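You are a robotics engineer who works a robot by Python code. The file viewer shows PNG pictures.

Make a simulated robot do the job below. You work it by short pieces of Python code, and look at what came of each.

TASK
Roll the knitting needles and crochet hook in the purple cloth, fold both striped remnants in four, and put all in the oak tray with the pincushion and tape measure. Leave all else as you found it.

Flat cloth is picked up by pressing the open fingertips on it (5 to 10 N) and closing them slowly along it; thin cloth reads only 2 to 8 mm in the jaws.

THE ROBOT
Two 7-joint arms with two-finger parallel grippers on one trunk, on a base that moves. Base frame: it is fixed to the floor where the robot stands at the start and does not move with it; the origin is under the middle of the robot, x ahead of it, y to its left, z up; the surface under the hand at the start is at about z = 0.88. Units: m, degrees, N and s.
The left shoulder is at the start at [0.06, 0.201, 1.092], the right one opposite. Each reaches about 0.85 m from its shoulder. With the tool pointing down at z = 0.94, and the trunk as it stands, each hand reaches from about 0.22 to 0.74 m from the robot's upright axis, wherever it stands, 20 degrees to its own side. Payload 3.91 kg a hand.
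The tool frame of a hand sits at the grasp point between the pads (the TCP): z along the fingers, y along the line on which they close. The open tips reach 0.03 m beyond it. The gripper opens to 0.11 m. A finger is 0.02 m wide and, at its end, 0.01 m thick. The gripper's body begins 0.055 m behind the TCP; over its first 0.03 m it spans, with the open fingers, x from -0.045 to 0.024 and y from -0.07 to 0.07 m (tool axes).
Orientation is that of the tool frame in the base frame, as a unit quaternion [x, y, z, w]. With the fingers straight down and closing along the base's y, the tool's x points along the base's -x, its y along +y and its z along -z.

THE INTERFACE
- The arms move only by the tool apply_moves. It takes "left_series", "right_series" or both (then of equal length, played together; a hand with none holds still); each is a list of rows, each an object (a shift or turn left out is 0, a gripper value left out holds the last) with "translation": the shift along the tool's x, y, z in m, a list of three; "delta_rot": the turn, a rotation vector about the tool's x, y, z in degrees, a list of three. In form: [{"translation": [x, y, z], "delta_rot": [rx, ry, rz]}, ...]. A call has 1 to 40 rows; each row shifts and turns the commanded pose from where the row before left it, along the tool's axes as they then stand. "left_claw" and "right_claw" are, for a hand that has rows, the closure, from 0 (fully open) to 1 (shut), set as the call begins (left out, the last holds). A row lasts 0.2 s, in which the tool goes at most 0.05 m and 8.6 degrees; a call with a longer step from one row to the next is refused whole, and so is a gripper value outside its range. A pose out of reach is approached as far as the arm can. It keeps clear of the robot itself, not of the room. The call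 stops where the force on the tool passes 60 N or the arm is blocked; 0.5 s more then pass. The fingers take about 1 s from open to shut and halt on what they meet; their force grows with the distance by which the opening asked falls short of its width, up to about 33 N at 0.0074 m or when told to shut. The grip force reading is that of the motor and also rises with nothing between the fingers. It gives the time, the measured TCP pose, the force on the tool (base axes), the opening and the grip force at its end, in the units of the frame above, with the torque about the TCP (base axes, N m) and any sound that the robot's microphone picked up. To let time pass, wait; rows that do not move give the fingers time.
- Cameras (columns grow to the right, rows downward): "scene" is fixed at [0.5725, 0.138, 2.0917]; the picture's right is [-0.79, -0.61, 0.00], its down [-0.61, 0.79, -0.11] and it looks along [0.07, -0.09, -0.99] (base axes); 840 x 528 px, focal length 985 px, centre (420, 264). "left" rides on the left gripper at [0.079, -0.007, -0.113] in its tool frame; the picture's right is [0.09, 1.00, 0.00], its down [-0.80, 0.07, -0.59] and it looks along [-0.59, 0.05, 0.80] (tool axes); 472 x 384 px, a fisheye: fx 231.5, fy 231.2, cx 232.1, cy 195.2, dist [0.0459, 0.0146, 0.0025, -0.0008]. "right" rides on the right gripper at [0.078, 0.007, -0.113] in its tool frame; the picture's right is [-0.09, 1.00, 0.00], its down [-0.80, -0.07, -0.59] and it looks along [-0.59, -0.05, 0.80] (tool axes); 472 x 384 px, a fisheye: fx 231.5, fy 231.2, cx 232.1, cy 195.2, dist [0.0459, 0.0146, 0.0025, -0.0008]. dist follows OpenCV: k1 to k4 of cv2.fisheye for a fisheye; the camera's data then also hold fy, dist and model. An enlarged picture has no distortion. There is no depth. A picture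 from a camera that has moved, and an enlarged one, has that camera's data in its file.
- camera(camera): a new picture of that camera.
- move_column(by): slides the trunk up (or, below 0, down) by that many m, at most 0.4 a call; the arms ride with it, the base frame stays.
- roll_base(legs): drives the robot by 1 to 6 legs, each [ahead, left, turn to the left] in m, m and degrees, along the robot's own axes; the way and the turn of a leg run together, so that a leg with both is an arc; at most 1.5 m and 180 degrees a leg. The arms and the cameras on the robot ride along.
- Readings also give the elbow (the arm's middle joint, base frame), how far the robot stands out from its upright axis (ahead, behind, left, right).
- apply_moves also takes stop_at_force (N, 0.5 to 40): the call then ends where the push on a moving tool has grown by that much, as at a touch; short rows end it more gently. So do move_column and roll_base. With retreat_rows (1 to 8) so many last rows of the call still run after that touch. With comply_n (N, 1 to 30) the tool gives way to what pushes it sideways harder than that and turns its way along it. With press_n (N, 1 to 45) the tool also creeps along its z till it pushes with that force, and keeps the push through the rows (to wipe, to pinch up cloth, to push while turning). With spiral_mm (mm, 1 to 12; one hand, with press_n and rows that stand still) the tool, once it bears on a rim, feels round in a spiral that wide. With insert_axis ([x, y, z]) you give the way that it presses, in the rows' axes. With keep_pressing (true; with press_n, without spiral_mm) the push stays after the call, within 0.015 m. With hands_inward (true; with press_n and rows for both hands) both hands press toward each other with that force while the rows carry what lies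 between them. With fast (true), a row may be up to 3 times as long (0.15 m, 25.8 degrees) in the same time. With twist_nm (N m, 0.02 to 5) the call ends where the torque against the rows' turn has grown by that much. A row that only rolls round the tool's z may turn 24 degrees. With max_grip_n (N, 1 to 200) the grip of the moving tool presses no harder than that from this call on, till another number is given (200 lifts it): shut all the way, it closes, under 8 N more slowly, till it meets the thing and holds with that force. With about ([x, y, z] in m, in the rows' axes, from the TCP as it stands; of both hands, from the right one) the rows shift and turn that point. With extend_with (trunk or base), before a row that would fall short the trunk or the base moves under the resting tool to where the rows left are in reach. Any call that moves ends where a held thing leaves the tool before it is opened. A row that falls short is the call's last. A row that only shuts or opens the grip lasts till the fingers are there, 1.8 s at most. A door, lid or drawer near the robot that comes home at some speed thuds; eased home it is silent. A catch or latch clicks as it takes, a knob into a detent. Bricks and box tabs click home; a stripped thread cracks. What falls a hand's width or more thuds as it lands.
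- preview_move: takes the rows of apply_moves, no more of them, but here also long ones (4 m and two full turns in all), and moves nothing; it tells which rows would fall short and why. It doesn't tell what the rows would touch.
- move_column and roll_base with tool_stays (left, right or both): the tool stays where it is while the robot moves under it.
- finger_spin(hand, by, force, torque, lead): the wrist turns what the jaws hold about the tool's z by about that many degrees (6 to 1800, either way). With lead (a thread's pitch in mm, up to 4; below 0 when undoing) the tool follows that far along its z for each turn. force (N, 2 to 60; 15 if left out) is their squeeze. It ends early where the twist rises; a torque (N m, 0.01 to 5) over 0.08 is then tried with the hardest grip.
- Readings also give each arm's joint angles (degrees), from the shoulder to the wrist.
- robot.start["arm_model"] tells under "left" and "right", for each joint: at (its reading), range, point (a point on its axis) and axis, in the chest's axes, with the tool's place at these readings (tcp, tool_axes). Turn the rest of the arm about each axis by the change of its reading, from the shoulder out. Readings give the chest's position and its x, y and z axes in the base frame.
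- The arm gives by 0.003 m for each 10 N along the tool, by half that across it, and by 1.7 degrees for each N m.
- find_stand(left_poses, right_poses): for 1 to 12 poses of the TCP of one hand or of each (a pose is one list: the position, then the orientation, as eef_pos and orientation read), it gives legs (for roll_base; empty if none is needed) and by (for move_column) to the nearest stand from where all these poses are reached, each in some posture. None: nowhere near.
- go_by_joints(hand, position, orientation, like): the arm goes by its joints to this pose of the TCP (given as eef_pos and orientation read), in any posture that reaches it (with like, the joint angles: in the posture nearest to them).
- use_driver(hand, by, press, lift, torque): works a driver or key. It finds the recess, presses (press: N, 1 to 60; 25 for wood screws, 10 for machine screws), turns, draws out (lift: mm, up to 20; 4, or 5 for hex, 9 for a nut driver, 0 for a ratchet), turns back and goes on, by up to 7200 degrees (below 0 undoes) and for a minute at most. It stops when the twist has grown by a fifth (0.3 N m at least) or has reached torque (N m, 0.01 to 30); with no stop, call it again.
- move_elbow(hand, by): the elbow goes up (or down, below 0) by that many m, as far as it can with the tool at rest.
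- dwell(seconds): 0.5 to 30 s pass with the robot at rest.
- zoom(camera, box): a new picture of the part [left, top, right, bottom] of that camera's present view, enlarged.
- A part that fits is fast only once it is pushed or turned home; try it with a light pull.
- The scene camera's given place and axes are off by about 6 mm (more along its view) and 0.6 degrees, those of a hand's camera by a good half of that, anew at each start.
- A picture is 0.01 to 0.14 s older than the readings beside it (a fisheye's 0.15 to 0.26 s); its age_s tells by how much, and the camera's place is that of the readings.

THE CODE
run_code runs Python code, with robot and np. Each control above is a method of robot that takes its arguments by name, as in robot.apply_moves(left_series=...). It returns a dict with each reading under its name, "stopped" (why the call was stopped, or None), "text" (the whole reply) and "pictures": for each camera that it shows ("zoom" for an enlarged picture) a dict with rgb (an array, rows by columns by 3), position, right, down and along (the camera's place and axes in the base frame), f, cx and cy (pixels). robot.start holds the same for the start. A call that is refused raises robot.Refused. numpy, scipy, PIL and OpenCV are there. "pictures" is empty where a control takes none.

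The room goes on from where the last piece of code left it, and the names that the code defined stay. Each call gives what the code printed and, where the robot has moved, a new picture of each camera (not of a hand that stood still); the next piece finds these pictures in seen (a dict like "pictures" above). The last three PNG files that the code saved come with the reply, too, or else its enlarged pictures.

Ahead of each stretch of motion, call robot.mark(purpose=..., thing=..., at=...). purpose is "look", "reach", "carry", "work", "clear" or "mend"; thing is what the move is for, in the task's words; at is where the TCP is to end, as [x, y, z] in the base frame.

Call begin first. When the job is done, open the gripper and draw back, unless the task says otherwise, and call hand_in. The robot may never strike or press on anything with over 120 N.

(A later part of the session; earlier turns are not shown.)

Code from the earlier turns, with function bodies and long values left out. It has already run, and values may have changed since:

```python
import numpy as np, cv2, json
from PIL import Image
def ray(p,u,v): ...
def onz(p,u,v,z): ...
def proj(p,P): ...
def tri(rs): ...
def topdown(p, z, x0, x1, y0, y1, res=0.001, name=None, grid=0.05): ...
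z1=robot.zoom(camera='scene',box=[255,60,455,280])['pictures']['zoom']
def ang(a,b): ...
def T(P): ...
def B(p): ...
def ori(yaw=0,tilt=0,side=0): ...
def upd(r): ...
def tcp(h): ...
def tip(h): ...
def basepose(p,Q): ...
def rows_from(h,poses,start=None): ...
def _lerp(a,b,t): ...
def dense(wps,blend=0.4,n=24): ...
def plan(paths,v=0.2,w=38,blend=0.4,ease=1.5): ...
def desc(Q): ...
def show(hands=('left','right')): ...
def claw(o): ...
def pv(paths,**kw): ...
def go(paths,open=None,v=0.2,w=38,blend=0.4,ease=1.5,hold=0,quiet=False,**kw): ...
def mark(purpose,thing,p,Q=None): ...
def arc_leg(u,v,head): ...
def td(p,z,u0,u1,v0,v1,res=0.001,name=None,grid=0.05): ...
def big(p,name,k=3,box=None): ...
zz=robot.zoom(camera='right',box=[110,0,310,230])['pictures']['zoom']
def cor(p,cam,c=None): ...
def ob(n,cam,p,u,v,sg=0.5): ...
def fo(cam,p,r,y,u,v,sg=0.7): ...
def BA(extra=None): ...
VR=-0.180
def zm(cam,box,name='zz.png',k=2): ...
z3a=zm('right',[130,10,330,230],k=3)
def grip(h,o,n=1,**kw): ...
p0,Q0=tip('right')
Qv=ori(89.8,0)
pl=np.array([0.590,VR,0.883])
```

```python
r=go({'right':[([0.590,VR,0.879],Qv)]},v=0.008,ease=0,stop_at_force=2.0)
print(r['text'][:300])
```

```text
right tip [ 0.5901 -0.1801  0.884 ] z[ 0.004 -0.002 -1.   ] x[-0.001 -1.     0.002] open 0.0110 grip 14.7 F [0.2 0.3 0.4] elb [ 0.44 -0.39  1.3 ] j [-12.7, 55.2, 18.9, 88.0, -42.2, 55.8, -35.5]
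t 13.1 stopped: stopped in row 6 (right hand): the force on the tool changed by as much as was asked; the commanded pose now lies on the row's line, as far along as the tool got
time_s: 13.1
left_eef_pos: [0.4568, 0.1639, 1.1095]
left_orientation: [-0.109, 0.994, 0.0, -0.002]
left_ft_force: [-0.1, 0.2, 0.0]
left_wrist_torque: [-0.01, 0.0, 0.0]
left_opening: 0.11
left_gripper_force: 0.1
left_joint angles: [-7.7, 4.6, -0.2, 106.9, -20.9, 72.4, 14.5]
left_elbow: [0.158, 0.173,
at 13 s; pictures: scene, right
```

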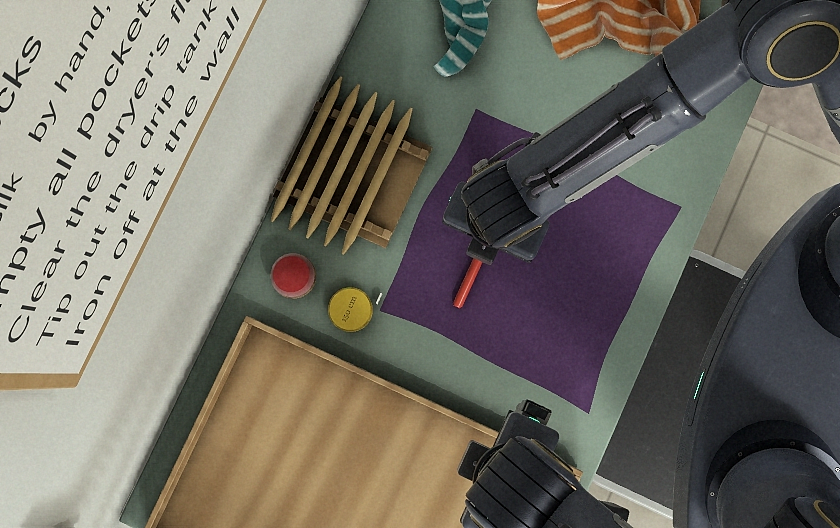

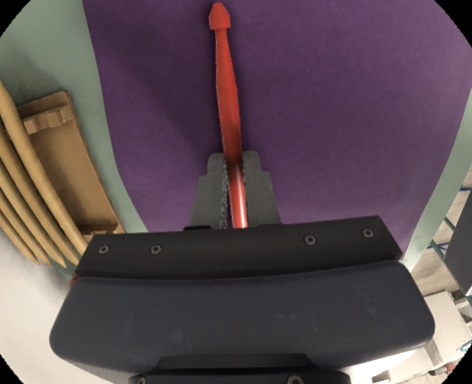

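```python
rodU=[0.8385,0.8146,0.7905,0.7666,0.7428,0.7189];ZR=0.9003
mark('clear','crochet hook',[0.59,VR,0.91],Qv)
r=grip('right',0.018)
def to_rod(i,tilt,delta=0.004,**kw):
    Q=ori(89.7,tilt);pg=np.array([rodU[i],VR,ZR])+Q.apply([0,0,delta])
    p0,Q0=tip('right')
    mark('reach','knitting needle',pg,Q)
    go({'right':[([p0[0],p0[1],0.935],Q0),(pg-Q.apply([0,0,0.05]),Q),(pg-Q.apply([0,0,0.015]),Q)]},v=0.18,quiet=True)
    return go({'right':[(pg,Q)]},v=0.04,hold=1)
r=to_rod(4,28)
z5=zm('right',[130,10,330,230],k=2)
```

```text
right tip [ 0.5901 -0.18    0.8832] z[ 0.005 -0.003 -1.   ] x[-0.001 -1.     0.003] open 0.0180 grip 0.1 F [ 0.   0.  -0.1] elb [ 0.44 -0.39  1.29] j [-12.8, 55.3, 18.8, 87.9, -42.3, 55.9, -35.5]
t 13.6 stopped: None
right tip [ 0.7452 -0.1797  0.8966] z[ 0.467  0.002 -0.884] x[-0.006 -1.    -0.005] open 0.0180 grip 0.1 F [-0.1 -0.1  0.3] elb [ 0.44 -0.35  1.28] j [-18.2, 60.0, 7.1, 76.9, -61.0, 38.0, -25.8]
t 16.8 stopped: None
at 17 s; pictures: scene, right, zz.png
```

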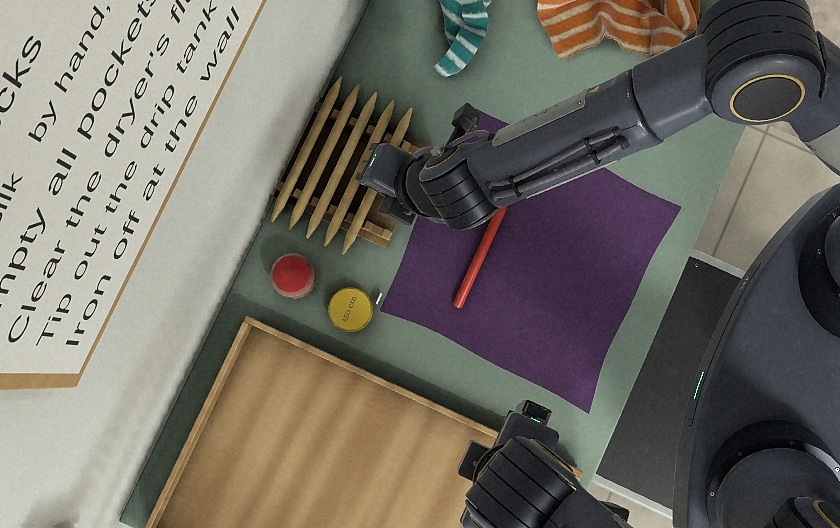

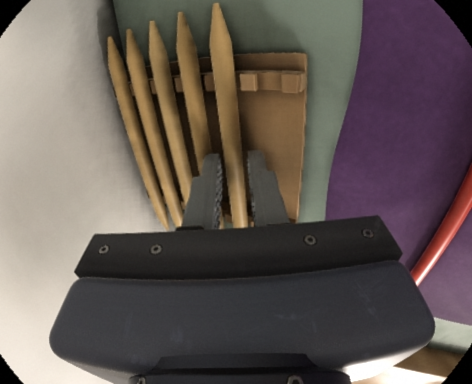

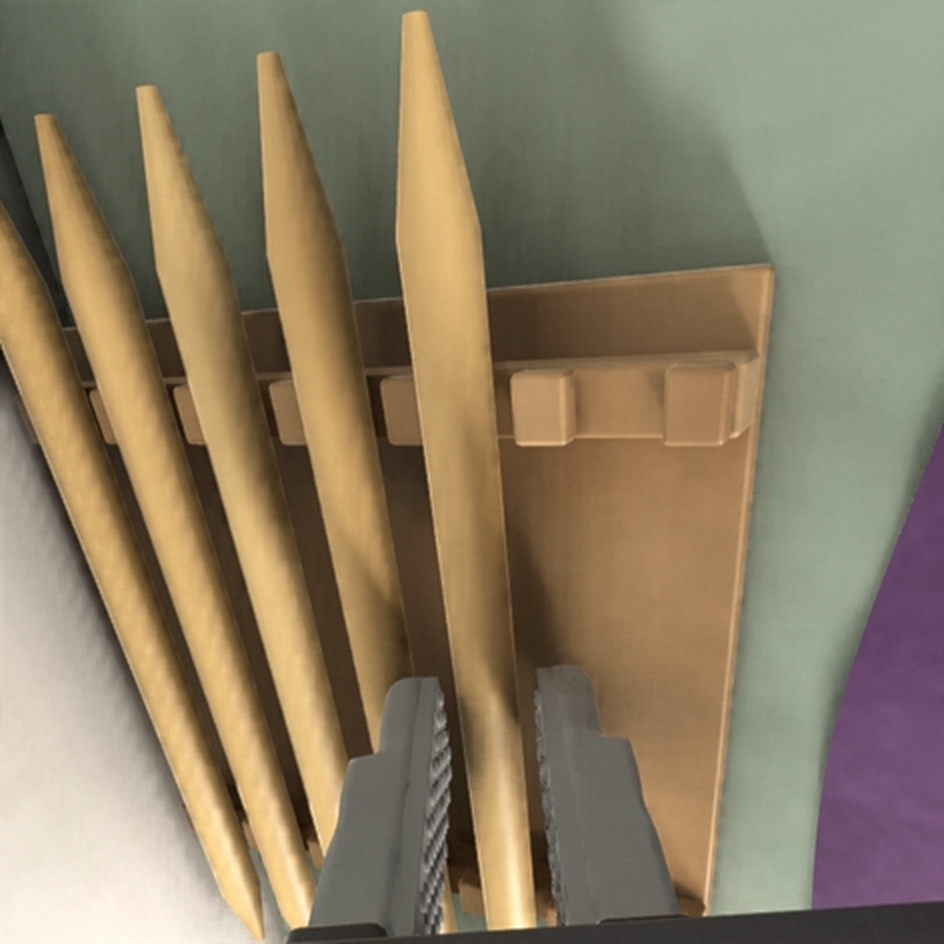

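```python
zc=cor(z5,'right');a=ray(zc,397/2,243/2);b=ray(zc,481/2,234/2)
dist=np.linalg.norm(T(a[0])-[rodU[4],-0.255,ZR]);print('diam',dist*np.linalg.norm(a[1]-b[1]))
def rod_delta(i):
    p,Q=tip('right');return float((p-[rodU[i],p[1],ZR])@Q.apply([0,0,1]))
def carry_rod(i,u,zc,above=0.004,touch=True):
    r=grip('right',0,max_grip_n=12)
    d=rod_delta(i);print('delta',d)
    if r['right_opening']<0.008: raise Exception('no needle')
    p0,Q0=tip('right');Qv=ori(89.7,0);pl=np.array([u,VR,zc-d])
    mark('carry','knitting needle',pl,Qv)
    r=go({'right':[(p0+[-0.004,0,0.035],Q0),([u+0.004,VR,0.94],ori(89.7,3)),(pl+[0,0,above],Qv)]},v=0.16,hold=1)
    return pl,Qv
pl,Qv=carry_rod(4,0.565,0.8858)
r=go({'right':[(pl+[0,0,-0.003],Qv)]},v=0.008,ease=0,stop_at_force=2.0)
```

```text
diam 0.011784726483191283
right tip [ 0.7452 -0.179   0.8969] z[ 0.467  0.004 -0.884] x[-0.005 -1.    -0.008] open 0.0112 grip 10.9 F [-0.2  0.   0.7] elb [ 0.44 -0.35  1.28] j [-18.3, 60.0, 7.0, 76.9, -61.1, 37.9, -25.7]
t 18.0 stopped: None
delta 0.004159649571645768
right tip [ 0.5643 -0.1814  0.8845] z[ 0.005 -0.003 -1.   ] x[-0.006 -1.     0.003] open 0.0111 grip 9.5 F [ 0.2 -0.   0.1] elb [ 0.43 -0.39  1.31] j [-13.9, 52.6, 18.0, 93.7, -42.1, 53.1, -32.3]
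t 20.4 stopped: None
right tip [ 0.5652 -0.1796  0.882 ] z[ 0.006 -0.001 -1.   ] x[-0.006 -1.     0.001] open 0.0111 grip 9.8 F [ 0.   0.1 -0.1] elb [ 0.43 -0.39  1.31] j [-14.1, 53.1, 17.9, 93.5, -42.3, 52.8, -32.2]
t 21.9 stopped: stopped in row 4 (right hand): the force on the tool changed by as much as was asked; the commanded pose now lies on the row's line, as far along as the tool got
at 22 s; pictures: scene, right
```

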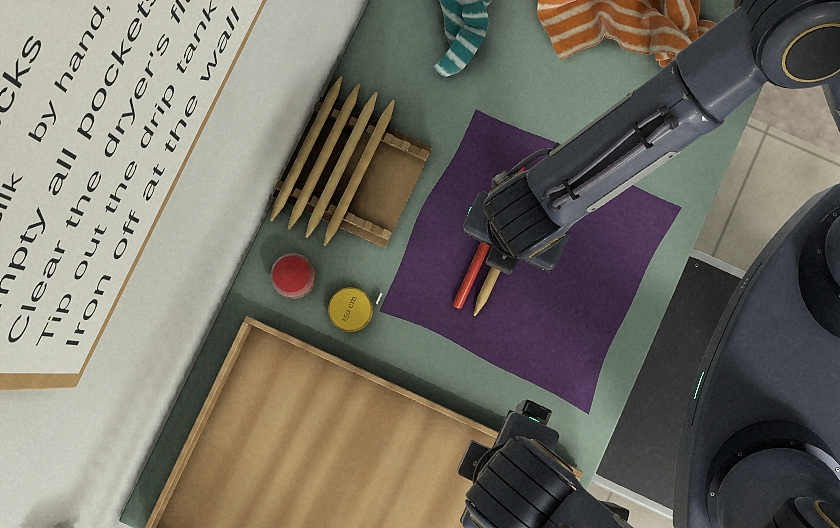

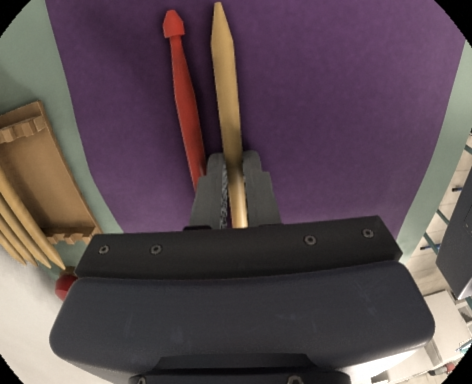

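```python
mark('clear','knitting needle',[0.565,VR,0.93],Qv)
r=grip('right',0.016)
def to_rod(i,tilt,delta=0.003):
    Q=ori(89.7,tilt);pg=np.array([rodU[i],VR,ZR])+Q.apply([0,0,delta])
    p0,Q0=tip('right')
    mark('reach','knitting needle',pg,Q)
    go({'right':[([p0[0],p0[1],0.945],Q0),(pg-Q.apply([0,0,0.05]),Q),(pg-Q.apply([0,0,0.015]),Q)]},v=0.18,quiet=True)
    return go({'right':[(pg,Q)]},v=0.04,hold=1,open={'right':0.019})
r=to_rod(3,28,0.0027)
pl,Qv=carry_rod(3,0.5775,0.8858+0.0105,above=0.012)
z6=zm('right',[130,0,330,230],k=2)
```

```text
right tip [ 0.5658 -0.1803  0.8816] z[ 0.006 -0.001 -1.   ] x[-0.006 -1.     0.001] open 0.0160 grip 0.1 F [0.2 0.2 1.2] elb [ 0.43 -0.39  1.31] j [-14.0, 53.1, 17.9, 93.4, -42.2, 52.9, -32.4]
t 22.4 stopped: None
right tip [ 0.7676 -0.1797  0.8979] z[ 0.472  0.001 -0.881] x[-0.007 -1.    -0.005] open 0.0191 grip 0.0 F [-0.2 -0.1 -0.1] elb [ 0.45 -0.35  1.27] j [-17.4, 62.4, 7.5, 71.1, -58.6, 39.3, -30.4]
t 25.7 stopped: None
right tip [ 0.7676 -0.1802  0.8971] z[ 0.475  0.003 -0.88 ] x[-0.005 -1.    -0.007] open 0.0111 grip 13.3 F [-0.1  0.2 -0.2] elb [ 0.45 -0.35  1.27] j [-17.4, 62.3, 7.2, 71.4, -58.9, 38.9, -30.0]
t 26.9 stopped: None
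delta 0.0033066928813498303
right tip [ 0.5777 -0.1791  0.9054] z[ 0.     0.003 -1.   ] x[-0.009 -1.    -0.003] open 0.0110 grip 13.3 F [0.1 0.1 0.2] elb [ 0.42 -0.39  1.31] j [-14.1, 51.8, 18.7, 90.1, -39.7, 56.9, -35.3]
t 29.4 stopped: None
at 29 s; pictures: scene, right, zz.png
```

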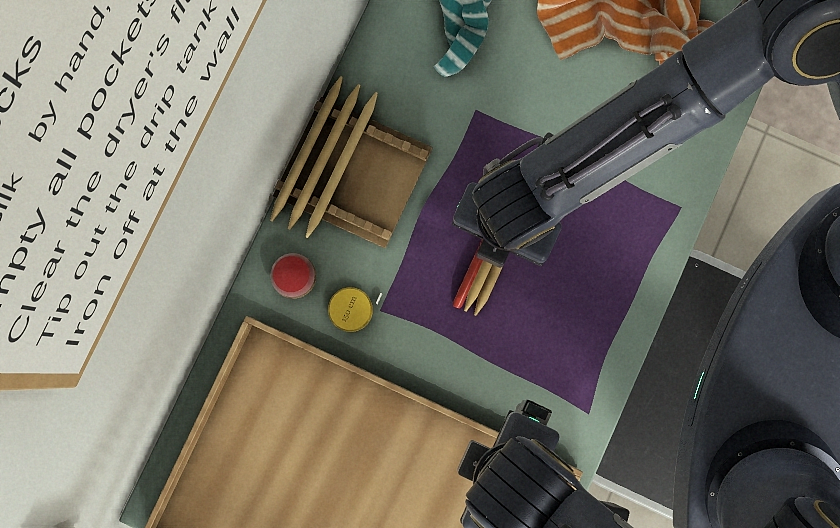

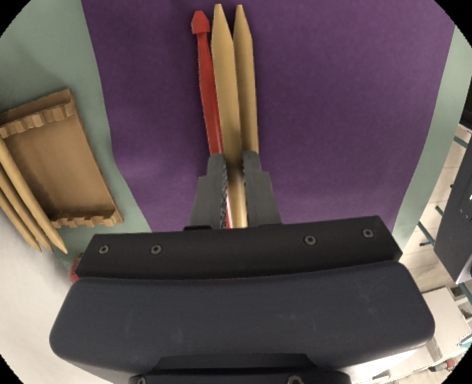

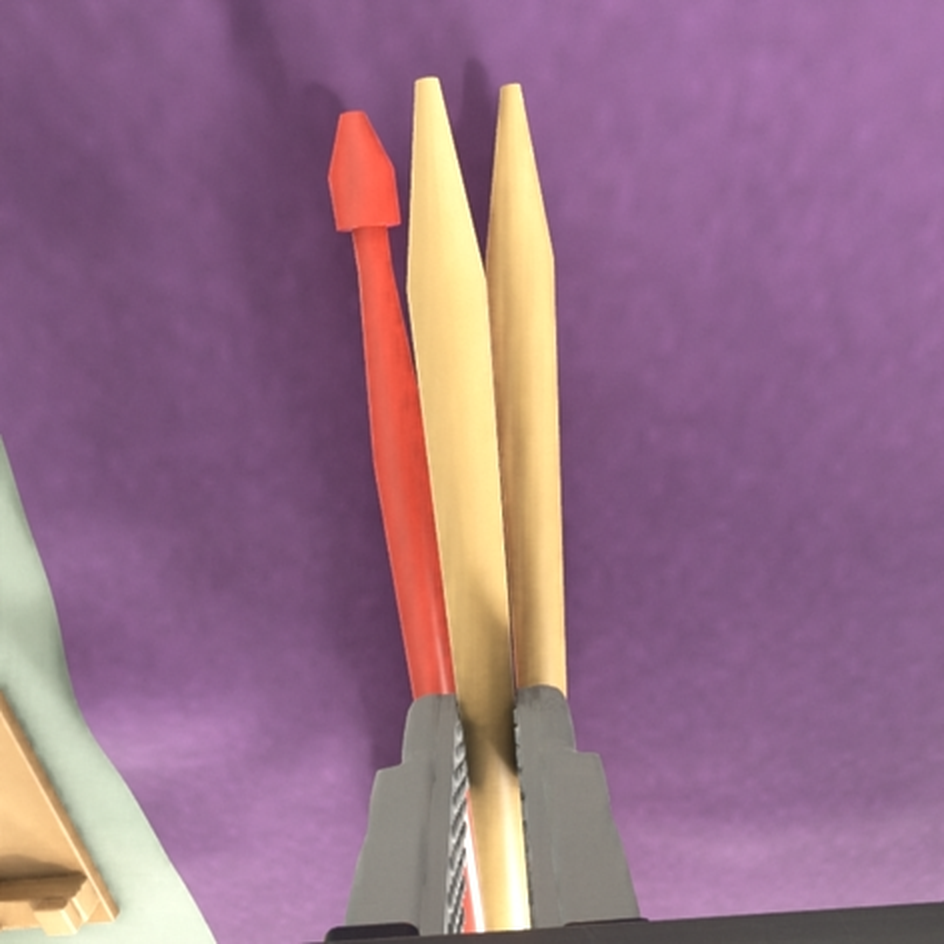

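```python
zc=cor(z6,'right')
print(T(onz(zc,352/2,112/2,.8858)),T(onz(zc,510/2,85/2,.8858)),T(onz(zc,427/2,78/2,.9087)))
z7=zm('scene',[430,250,530,330],k=1)
```

```text
[ 0.5899 -0.2798  0.8858] [ 0.5649 -0.2804  0.8858] [ 0.5769 -0.2788  0.9087]
at 29 s; pictures: zz.png
```

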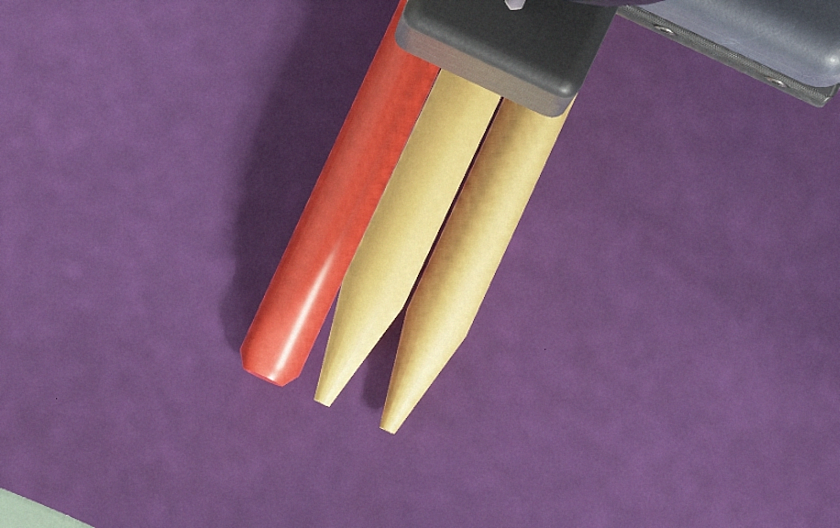

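```python
r=go({'right':[([0.5775,VR,0.8930],Qv)]},v=0.03,hold=1)
mark('clear','knitting needle',[0.5775,VR,0.94],Qv)
r=grip('right',0.016)
z8=zm('right',[130,0,330,230],k=2)
```

```text
right tip [ 0.5779 -0.1802  0.8932] z[ 0.002  0.001 -1.   ] x[-0.009 -1.    -0.001] open 0.0110 grip 13.1 F [-0.  -0.1  0.3] elb [ 0.43 -0.39  1.31] j [-13.9, 52.9, 18.1, 90.4, -40.4, 55.3, -34.9]
t 30.4 stopped: None
right tip [ 0.5779 -0.1802  0.8935] z[-0.009 -0.005 -1.   ] x[-0.009 -1.     0.005] open 0.0160 grip 0.0 F [-0.1  0.1  0. ] elb [ 0.43 -0.39  1.3 ] j [-13.9, 53.2, 18.2, 89.8, -40.1, 56.1, -35.3]
t 31.0 stopped: None
at 31 s; pictures: scene, right, zz.png
```

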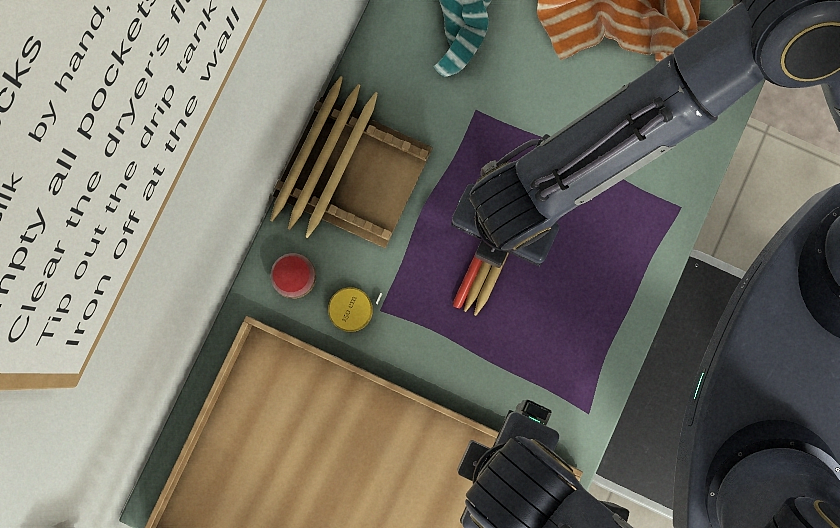

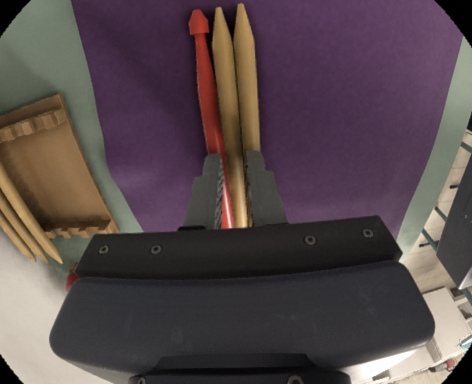

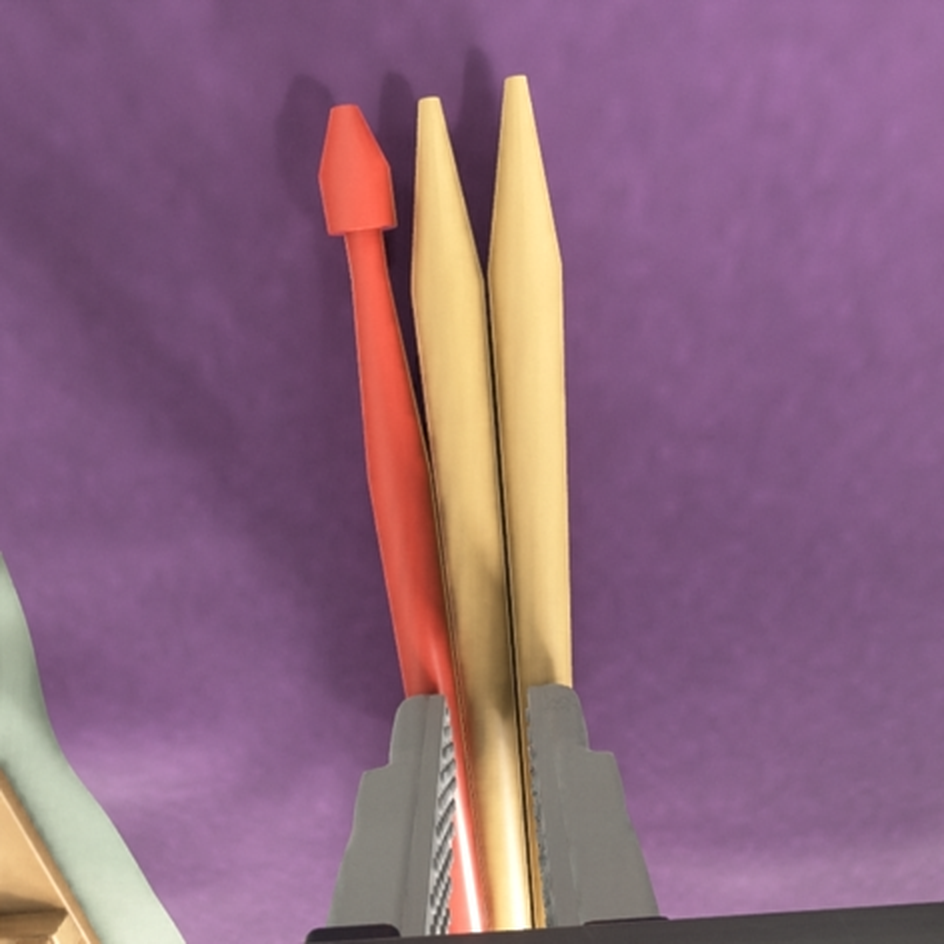

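```python
r=to_rod(2,28,0.0025)
pl,Qv=carry_rod(2,0.5838,0.8960,above=0.005)
r=go({'right':[([0.5838,VR,max(pl[2],0.8927)],Qv)]},v=0.015,hold=1)
z8=zm('right',[130,0,330,230],k=2)
```

```text
right tip [ 0.7909 -0.1801  0.8977] z[ 0.47   0.001 -0.883] x[-0.009 -1.    -0.005] open 0.0190 grip 0.2 F [ 0.  -0.4 -0.2] elb [ 0.46 -0.35  1.25] j [-15.7, 65.6, 9.8, 64.1, -57.2, 42.3, -35.2]
t 34.2 stopped: None
right tip [ 0.7912 -0.1797  0.898 ] z[ 0.471  0.002 -0.882] x[-0.008 -1.    -0.007] open 0.0111 grip 13.7 F [-0.  -0.2  0.1] elb [ 0.46 -0.35  1.25] j [-15.7, 65.6, 9.7, 64.1, -57.3, 42.1, -35.1]
t 35.4 stopped: None
delta 0.0023395645625222928
right tip [ 0.5838 -0.1807  0.8984] z[ 0.003 -0.    -1.   ] x[-0.002 -1.     0.   ] open 0.0110 grip 13.3 F [ 0.3  0.  -0.2] elb [ 0.43 -0.39  1.3 ] j [-13.3, 53.0, 19.0, 89.1, -40.8, 56.8, -35.7]
t 37.9 stopped: None
right tip [ 0.5841 -0.1803  0.8936] z[ 0.004 -0.002 -1.   ] x[-0.002 -1.     0.002] open 0.0110 grip 12.6 F [-0.1  0.   0. ] elb [ 0.43 -0.39  1.3 ] j [-13.3, 53.5, 18.7, 89.1, -41.0, 56.2, -35.5]
t 38.8 stopped: None
at 39 s; pictures: scene, right, zz.png
```

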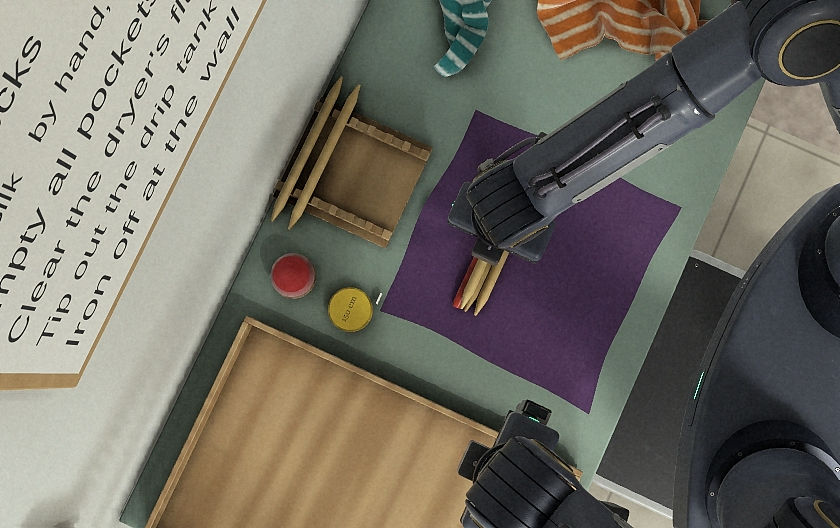

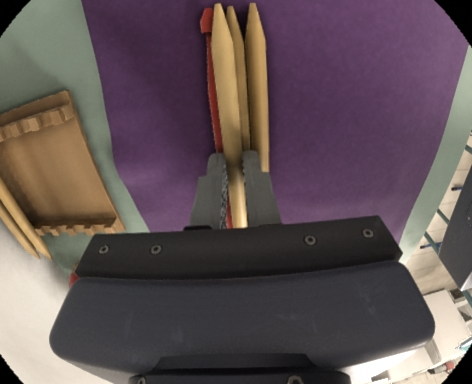

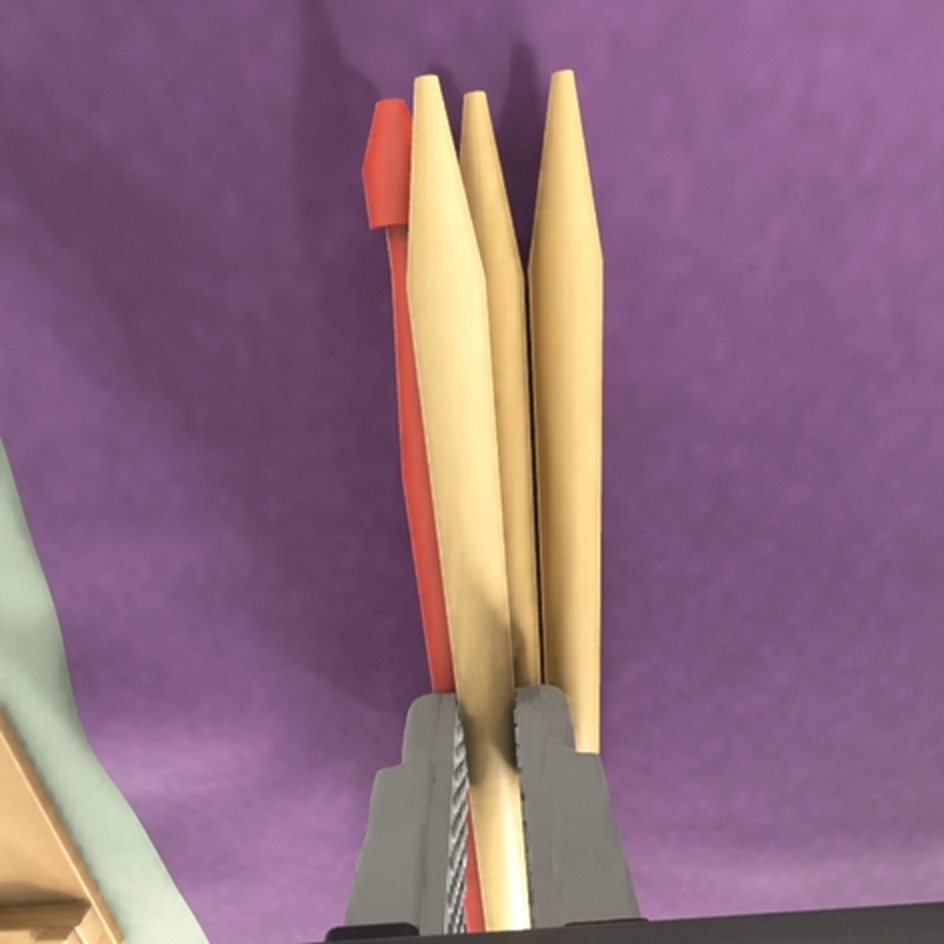

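```python
mark('clear','knitting needle',[0.584,VR,0.945],Qv)
r=grip('right',0.016)
r=to_rod(1,30,0.0025)
z9=zm('right',[60,10,330,260],k=2)
z7=robot.zoom(camera='scene',box=[430,230,560,330])['pictures']['zoom'];Image.fromarray(z7['rgb']).save('sz.png')
```

```text
right tip [ 0.584  -0.1802  0.8939] z[ 0.001 -0.002 -1.   ] x[-0.011 -1.     0.002] open 0.0160 grip 0.0 F [-0.1  0.2  0.2] elb [ 0.43 -0.39  1.3 ] j [-13.4, 53.5, 18.6, 89.0, -40.9, 56.3, -35.1]
t 39.6 stopped: None
right tip [ 0.8161 -0.1799  0.8984] z[ 0.504 -0.005 -0.864] x[-0.009 -1.     0.   ] open 0.0190 grip 0.1 F [-0.1 -0.2 -0.3] elb [ 0.47 -0.35  1.24] j [-15.2, 68.6, 10.2, 58.4, -58.4, 42.4, -36.8]
t 43.2 stopped: None
at 43 s; pictures: scene, right, zz.png, sz.png
```

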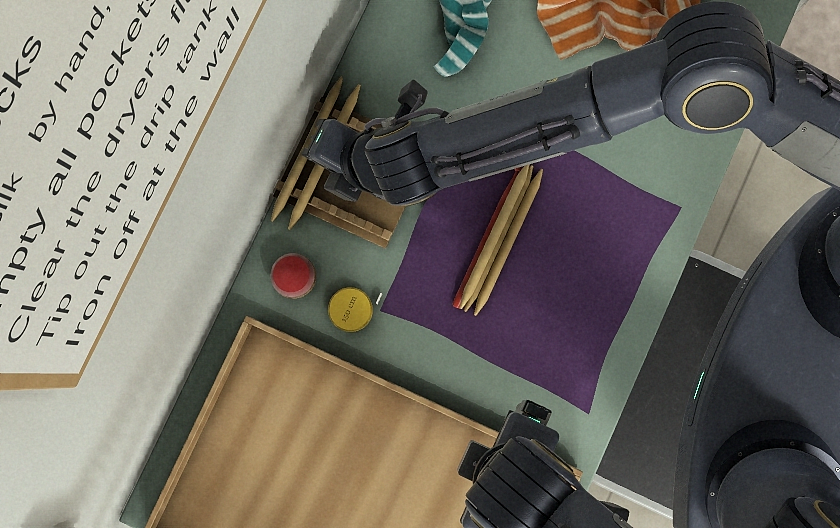

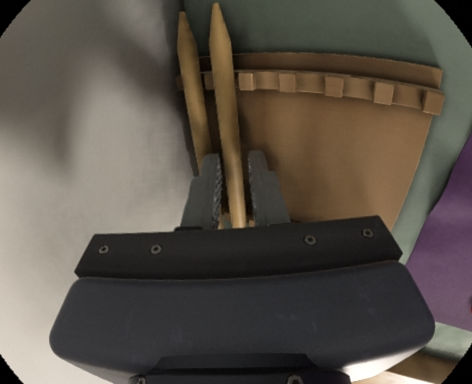

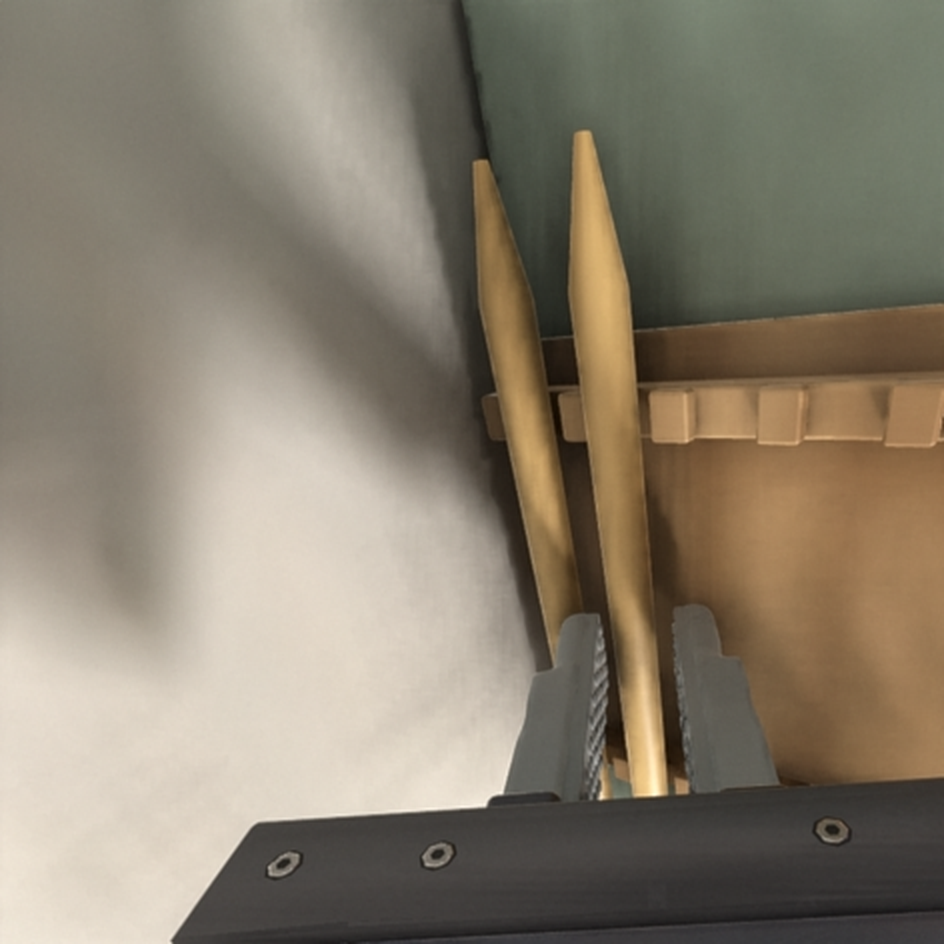

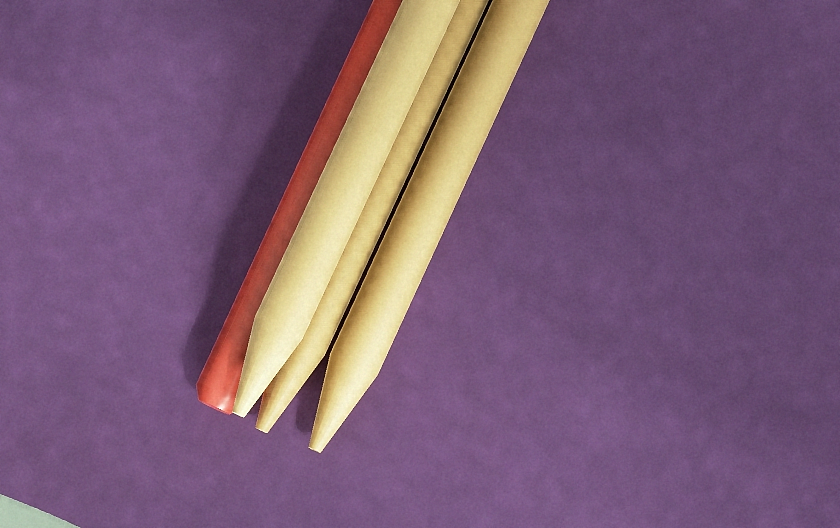

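```python
r=grip('right',0,max_grip_n=12)
d=rod_delta(1);print(d,r['right_opening'])
p0,Q0=tip('right');Qt=ori(89.7,28);pl=np.array([0.5710,VR,0.8997])+Qt.apply([0,0,d])
mark('carry','knitting needle',pl,Qt)
r=go({'right':[(p0+[-0.008,0,0.04],Q0),([0.575,VR,0.945],Qt),(pl+[0,0,0.007],Qt)]},v=0.16,hold=1)
r=go({'right':[(pl,Qt)]},v=0.015,hold=1)
z8=zm('right',[130,0,330,230],k=2)
```

```text
right tip [ 0.8158 -0.1795  0.8989] z[ 0.502 -0.006 -0.865] x[-0.008 -1.     0.002] open 0.0110 grip 13.5 F [ 0.1 -0.4 -0.1] elb [ 0.47 -0.35  1.24] j [-15.2, 68.6, 10.3, 58.2, -58.2, 42.7, -37.1]
t 44.4 stopped: None
0.0018654489756165108 0.011
right tip [ 0.5715 -0.1811  0.9054] z[ 0.47   0.002 -0.883] x[-0.004 -1.    -0.004] open 0.0110 grip 14.0 F [-0.4 -0.2  0.2] elb [ 0.36 -0.34  1.36] j [-34.6, 44.5, -1.4, 113.7, -78.5, 30.5, 11.7]
t 47.1 stopped: None
right tip [ 0.5724 -0.1799  0.8982] z[ 0.47   0.002 -0.883] x[-0.004 -1.    -0.004] open 0.0110 grip 13.8 F [0.2 0.1 0.3] elb [ 0.36 -0.33  1.36] j [-34.8, 45.7, -2.0, 113.5, -80.0, 29.8, 13.4]
t 48.1 stopped: None
at 48 s; pictures: scene, right, zz.png
```

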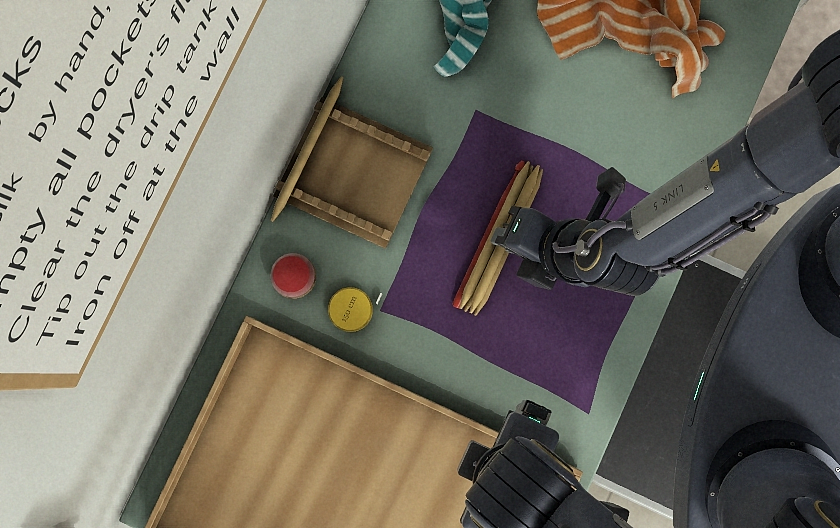

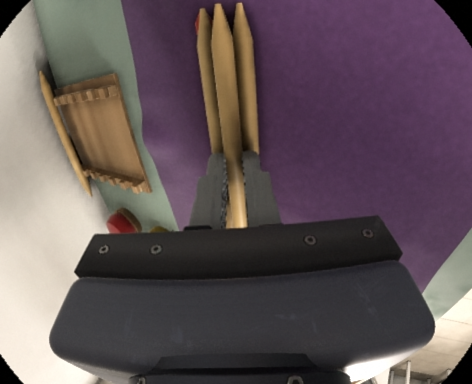

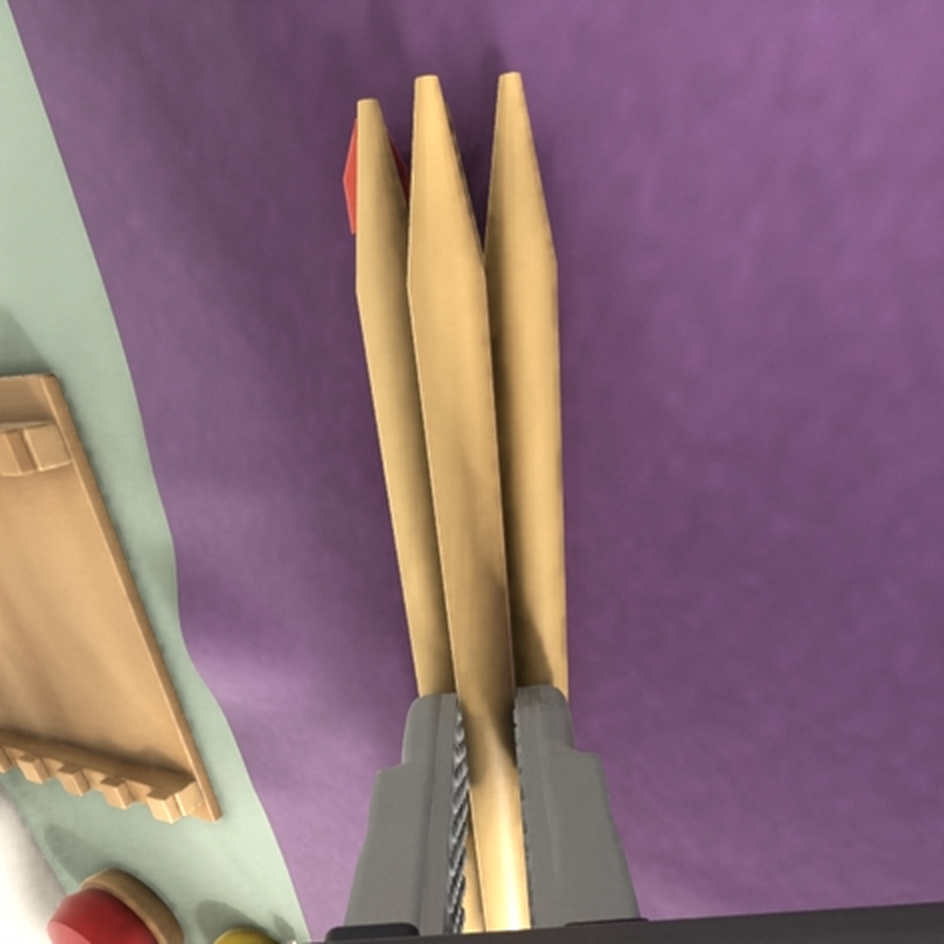

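```python
mark('clear','knitting needle',[0.56,VR,0.945],Qt)
r=grip('right',0.0165)
Q=ori(89.7,42);pg=np.array([rodU[0],VR,ZR])+Q.apply([0,0,0.0028])
p0,Q0=tip('right')
mark('reach','knitting needle',pg,Q)
r=go({'right':[(p0+[-0.008,0,0.05],Q0),(pg-Q.apply([0,0,0.06]),Q),(pg-Q.apply([0,0,0.014]),Q)]},v=0.18)
z9=zm('right',[60,10,330,260],k=2)
z7=robot.zoom(camera='scene',box=[420,150,600,330])['pictures']['zoom'];Image.fromarray(z7['rgb']).save('sz.png')
```

```text
right tip [ 0.5723 -0.1796  0.8977] z[ 0.468  0.    -0.883] x[-0.005 -1.    -0.003] open 0.0170 grip 0.1 F [0.  0.  0.8] elb [ 0.36 -0.33  1.36] j [-34.8, 45.9, -1.9, 113.4, -79.9, 29.9, 13.3]
t 48.9 stopped: None
right tip [ 0.8305 -0.1797  0.9086] z[ 0.667 -0.002 -0.745] x[-0.005 -1.    -0.002] open 0.0170 grip 0.1 F [-0.2 -0.4  0. ] elb [ 0.46 -0.33  1.26] j [-20.4, 66.5, -0.3, 66.0, -71.8, 29.6, -17.4]
t 51.5 stopped: None
at 52 s; pictures: scene, right, zz.png, sz.png
```

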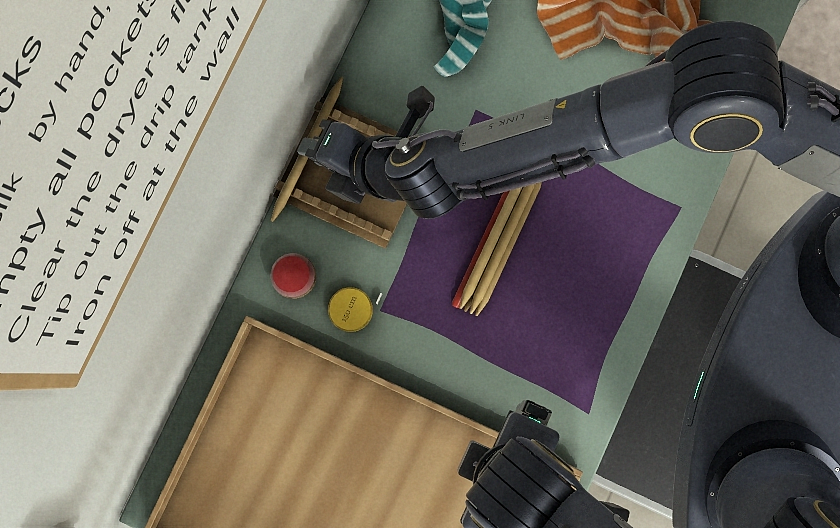

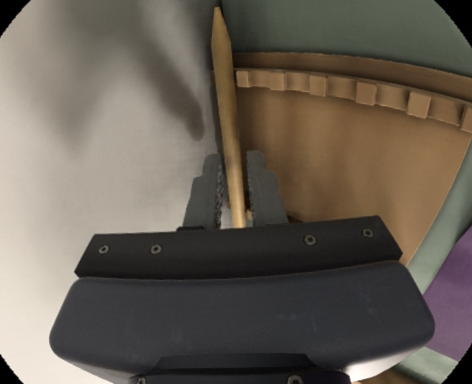

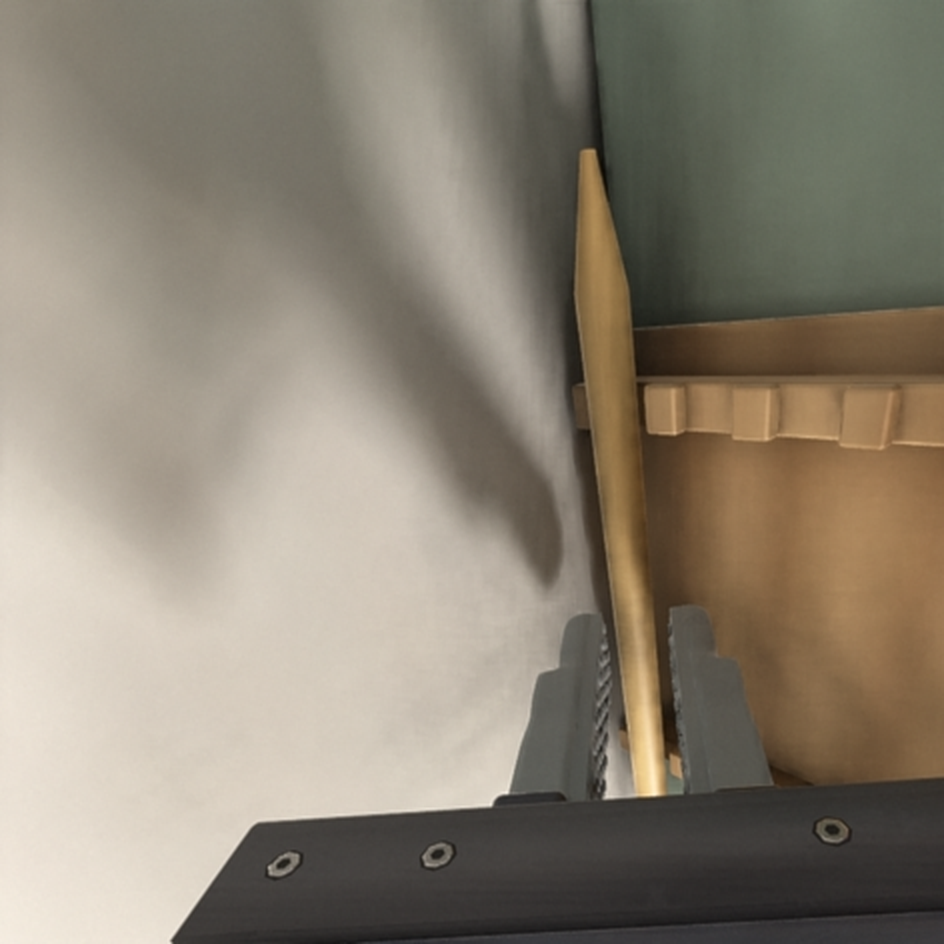

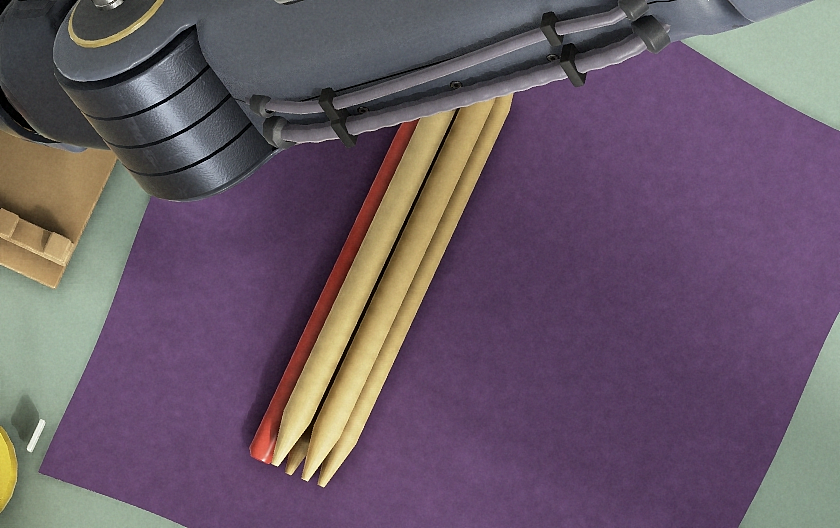

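```python
r=go({'right':[(pg,Q)]},v=0.02,ease=0,stop_at_force=4)
if not r['stopped']:
    r=grip('right',0,max_grip_n=12)
    d=rod_delta(0);print(d,r['right_opening'])
    p0,Q0=tip('right');Qv=ori(89.7,0);pl=np.array([0.5775,VR,0.9061-d])
    mark('carry','knitting needle',pl,Qv)
    r=go({'right':[(p0+[-0.018,0,0.045],Q0),([0.72,VR,0.955],ori(89.7,30)),([0.582,VR,0.95],ori(89.7,3)),(pl+[0,0,0.008],Qv)]},v=0.16,hold=1)
    z8=zm('right',[130,0,330,230],k=2)
```

```text
right tip [ 0.8412 -0.1797  0.8981] z[ 0.671  0.007 -0.741] x[ 0.004 -1.    -0.006] open 0.0170 grip 0.0 F [ 0.5 -0.5  0.3] elb [ 0.46 -0.32  1.24] j [-19.5, 68.8, -0.2, 63.3, -71.9, 28.6, -18.4]
t 52.7 stopped: None
right tip [ 0.8409 -0.1799  0.8985] z[ 0.671  0.004 -0.741] x[ 0.003 -1.    -0.003] open 0.0112 grip 11.6 F [-0.3 -0.1  0.1] elb [ 0.46 -0.33  1.24] j [-19.4, 68.7, -0.1, 63.3, -71.7, 28.8, -18.8]
t 53.6 stopped: None
0.002995310606133765 0.0112
right tip [ 0.5768 -0.1796  0.9108] z[-0.005  0.003 -1.   ] x[-0.006 -1.    -0.003] open 0.0112 grip 11.3 F [-0.6 -0.4 -0.2] elb [ 0.42 -0.4   1.31] j [-13.2, 51.4, 20.3, 89.9, -40.1, 58.1, -35.3]
t 56.4 stopped: None
at 56 s; pictures: scene, right, zz.png
```

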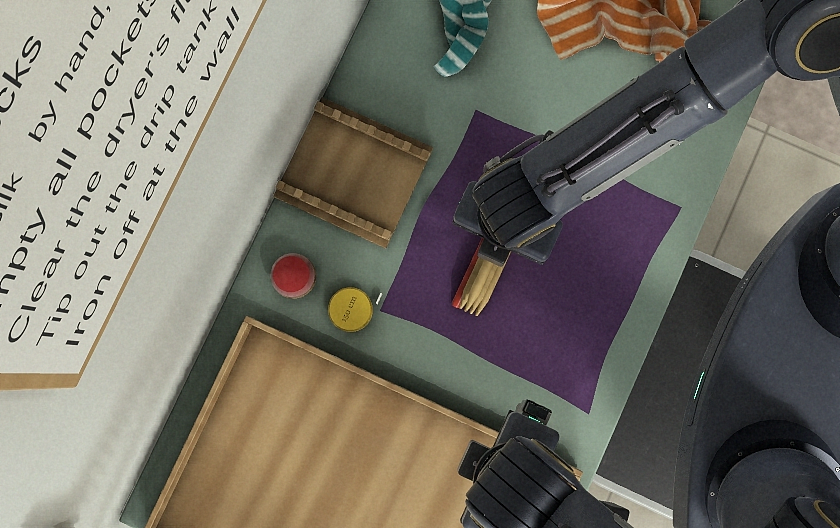

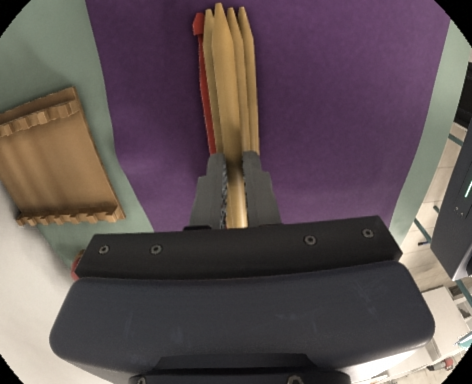

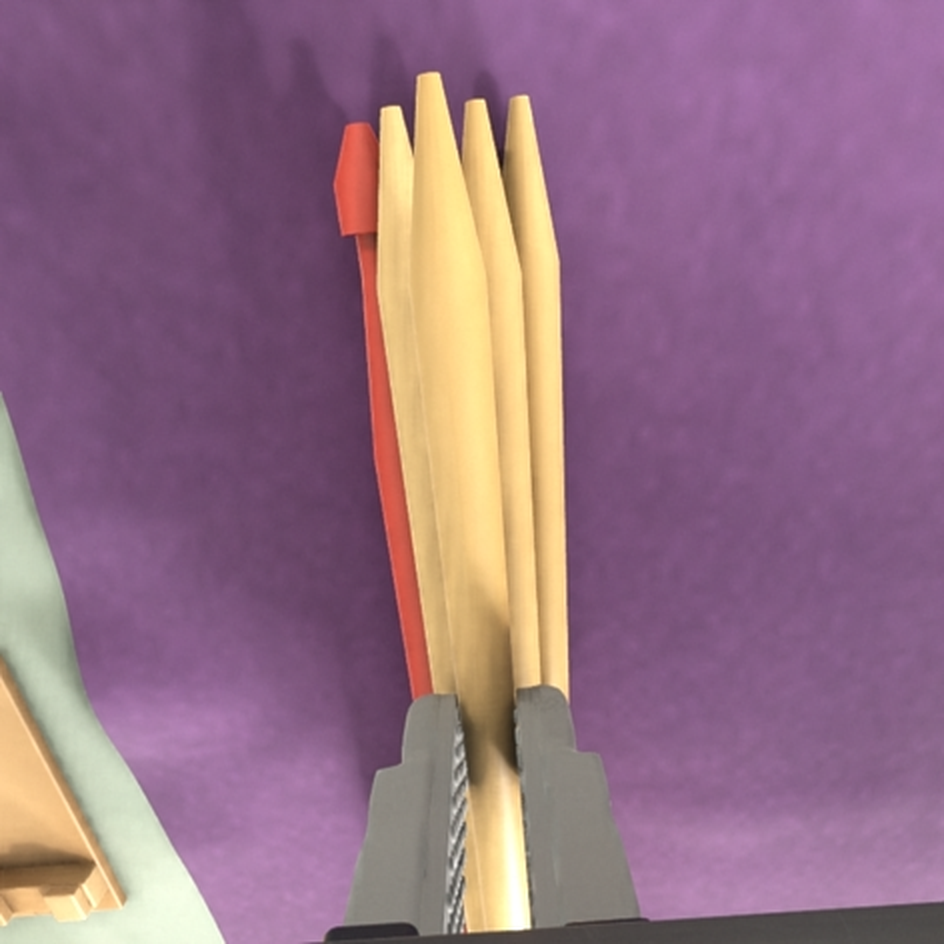

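```python
zc=cor(z8,'right')
a=T(onz(zc,391/2,107/2,.896));b=T(onz(zc,475/2,100/2,.896));print(a,b,T(onz(zc,356/2,124/2,.8858)),T(onz(zc,518/2,97/2,.8858)),T(onz(zc,428/2,73/2,.9138)))
um=(a[0]+b[0])/2+0.0004
r=go({'right':[([um,VR,0.9033],Qv)]},v=0.015,hold=1)
mark('clear','knitting needle',[um,VR,0.945],Qv)
r=grip('right',0.016)
z8=zm('right',[130,0,330,230],k=2)
```

```text
[ 0.5829 -0.2794  0.896 ] [ 0.5701 -0.279   0.896 ] [ 0.5895 -0.2794  0.8858] [ 0.5629 -0.2801  0.8858] [ 0.5763 -0.2796  0.9138]
right tip [ 0.5776 -0.1801  0.9039] z[ 0.007 -0.002 -1.   ] x[-0.003 -1.     0.002] open 0.0112 grip 11.4 F [-0.   0.3  0.1] elb [ 0.42 -0.39  1.31] j [-13.4, 51.9, 19.6, 90.5, -41.1, 56.8, -34.5]
t 57.5 stopped: None
right tip [ 0.5778 -0.1799  0.9042] z[ 0.006 -0.001 -1.   ] x[-0.003 -1.     0.001] open 0.0162 grip 0.1 F [0.2 0.1 0. ] elb [ 0.42 -0.39  1.31] j [-13.5, 51.9, 19.6, 90.4, -41.0, 56.9, -34.6]
t 58.1 stopped: None
at 58 s; pictures: scene, right, zz.png
```

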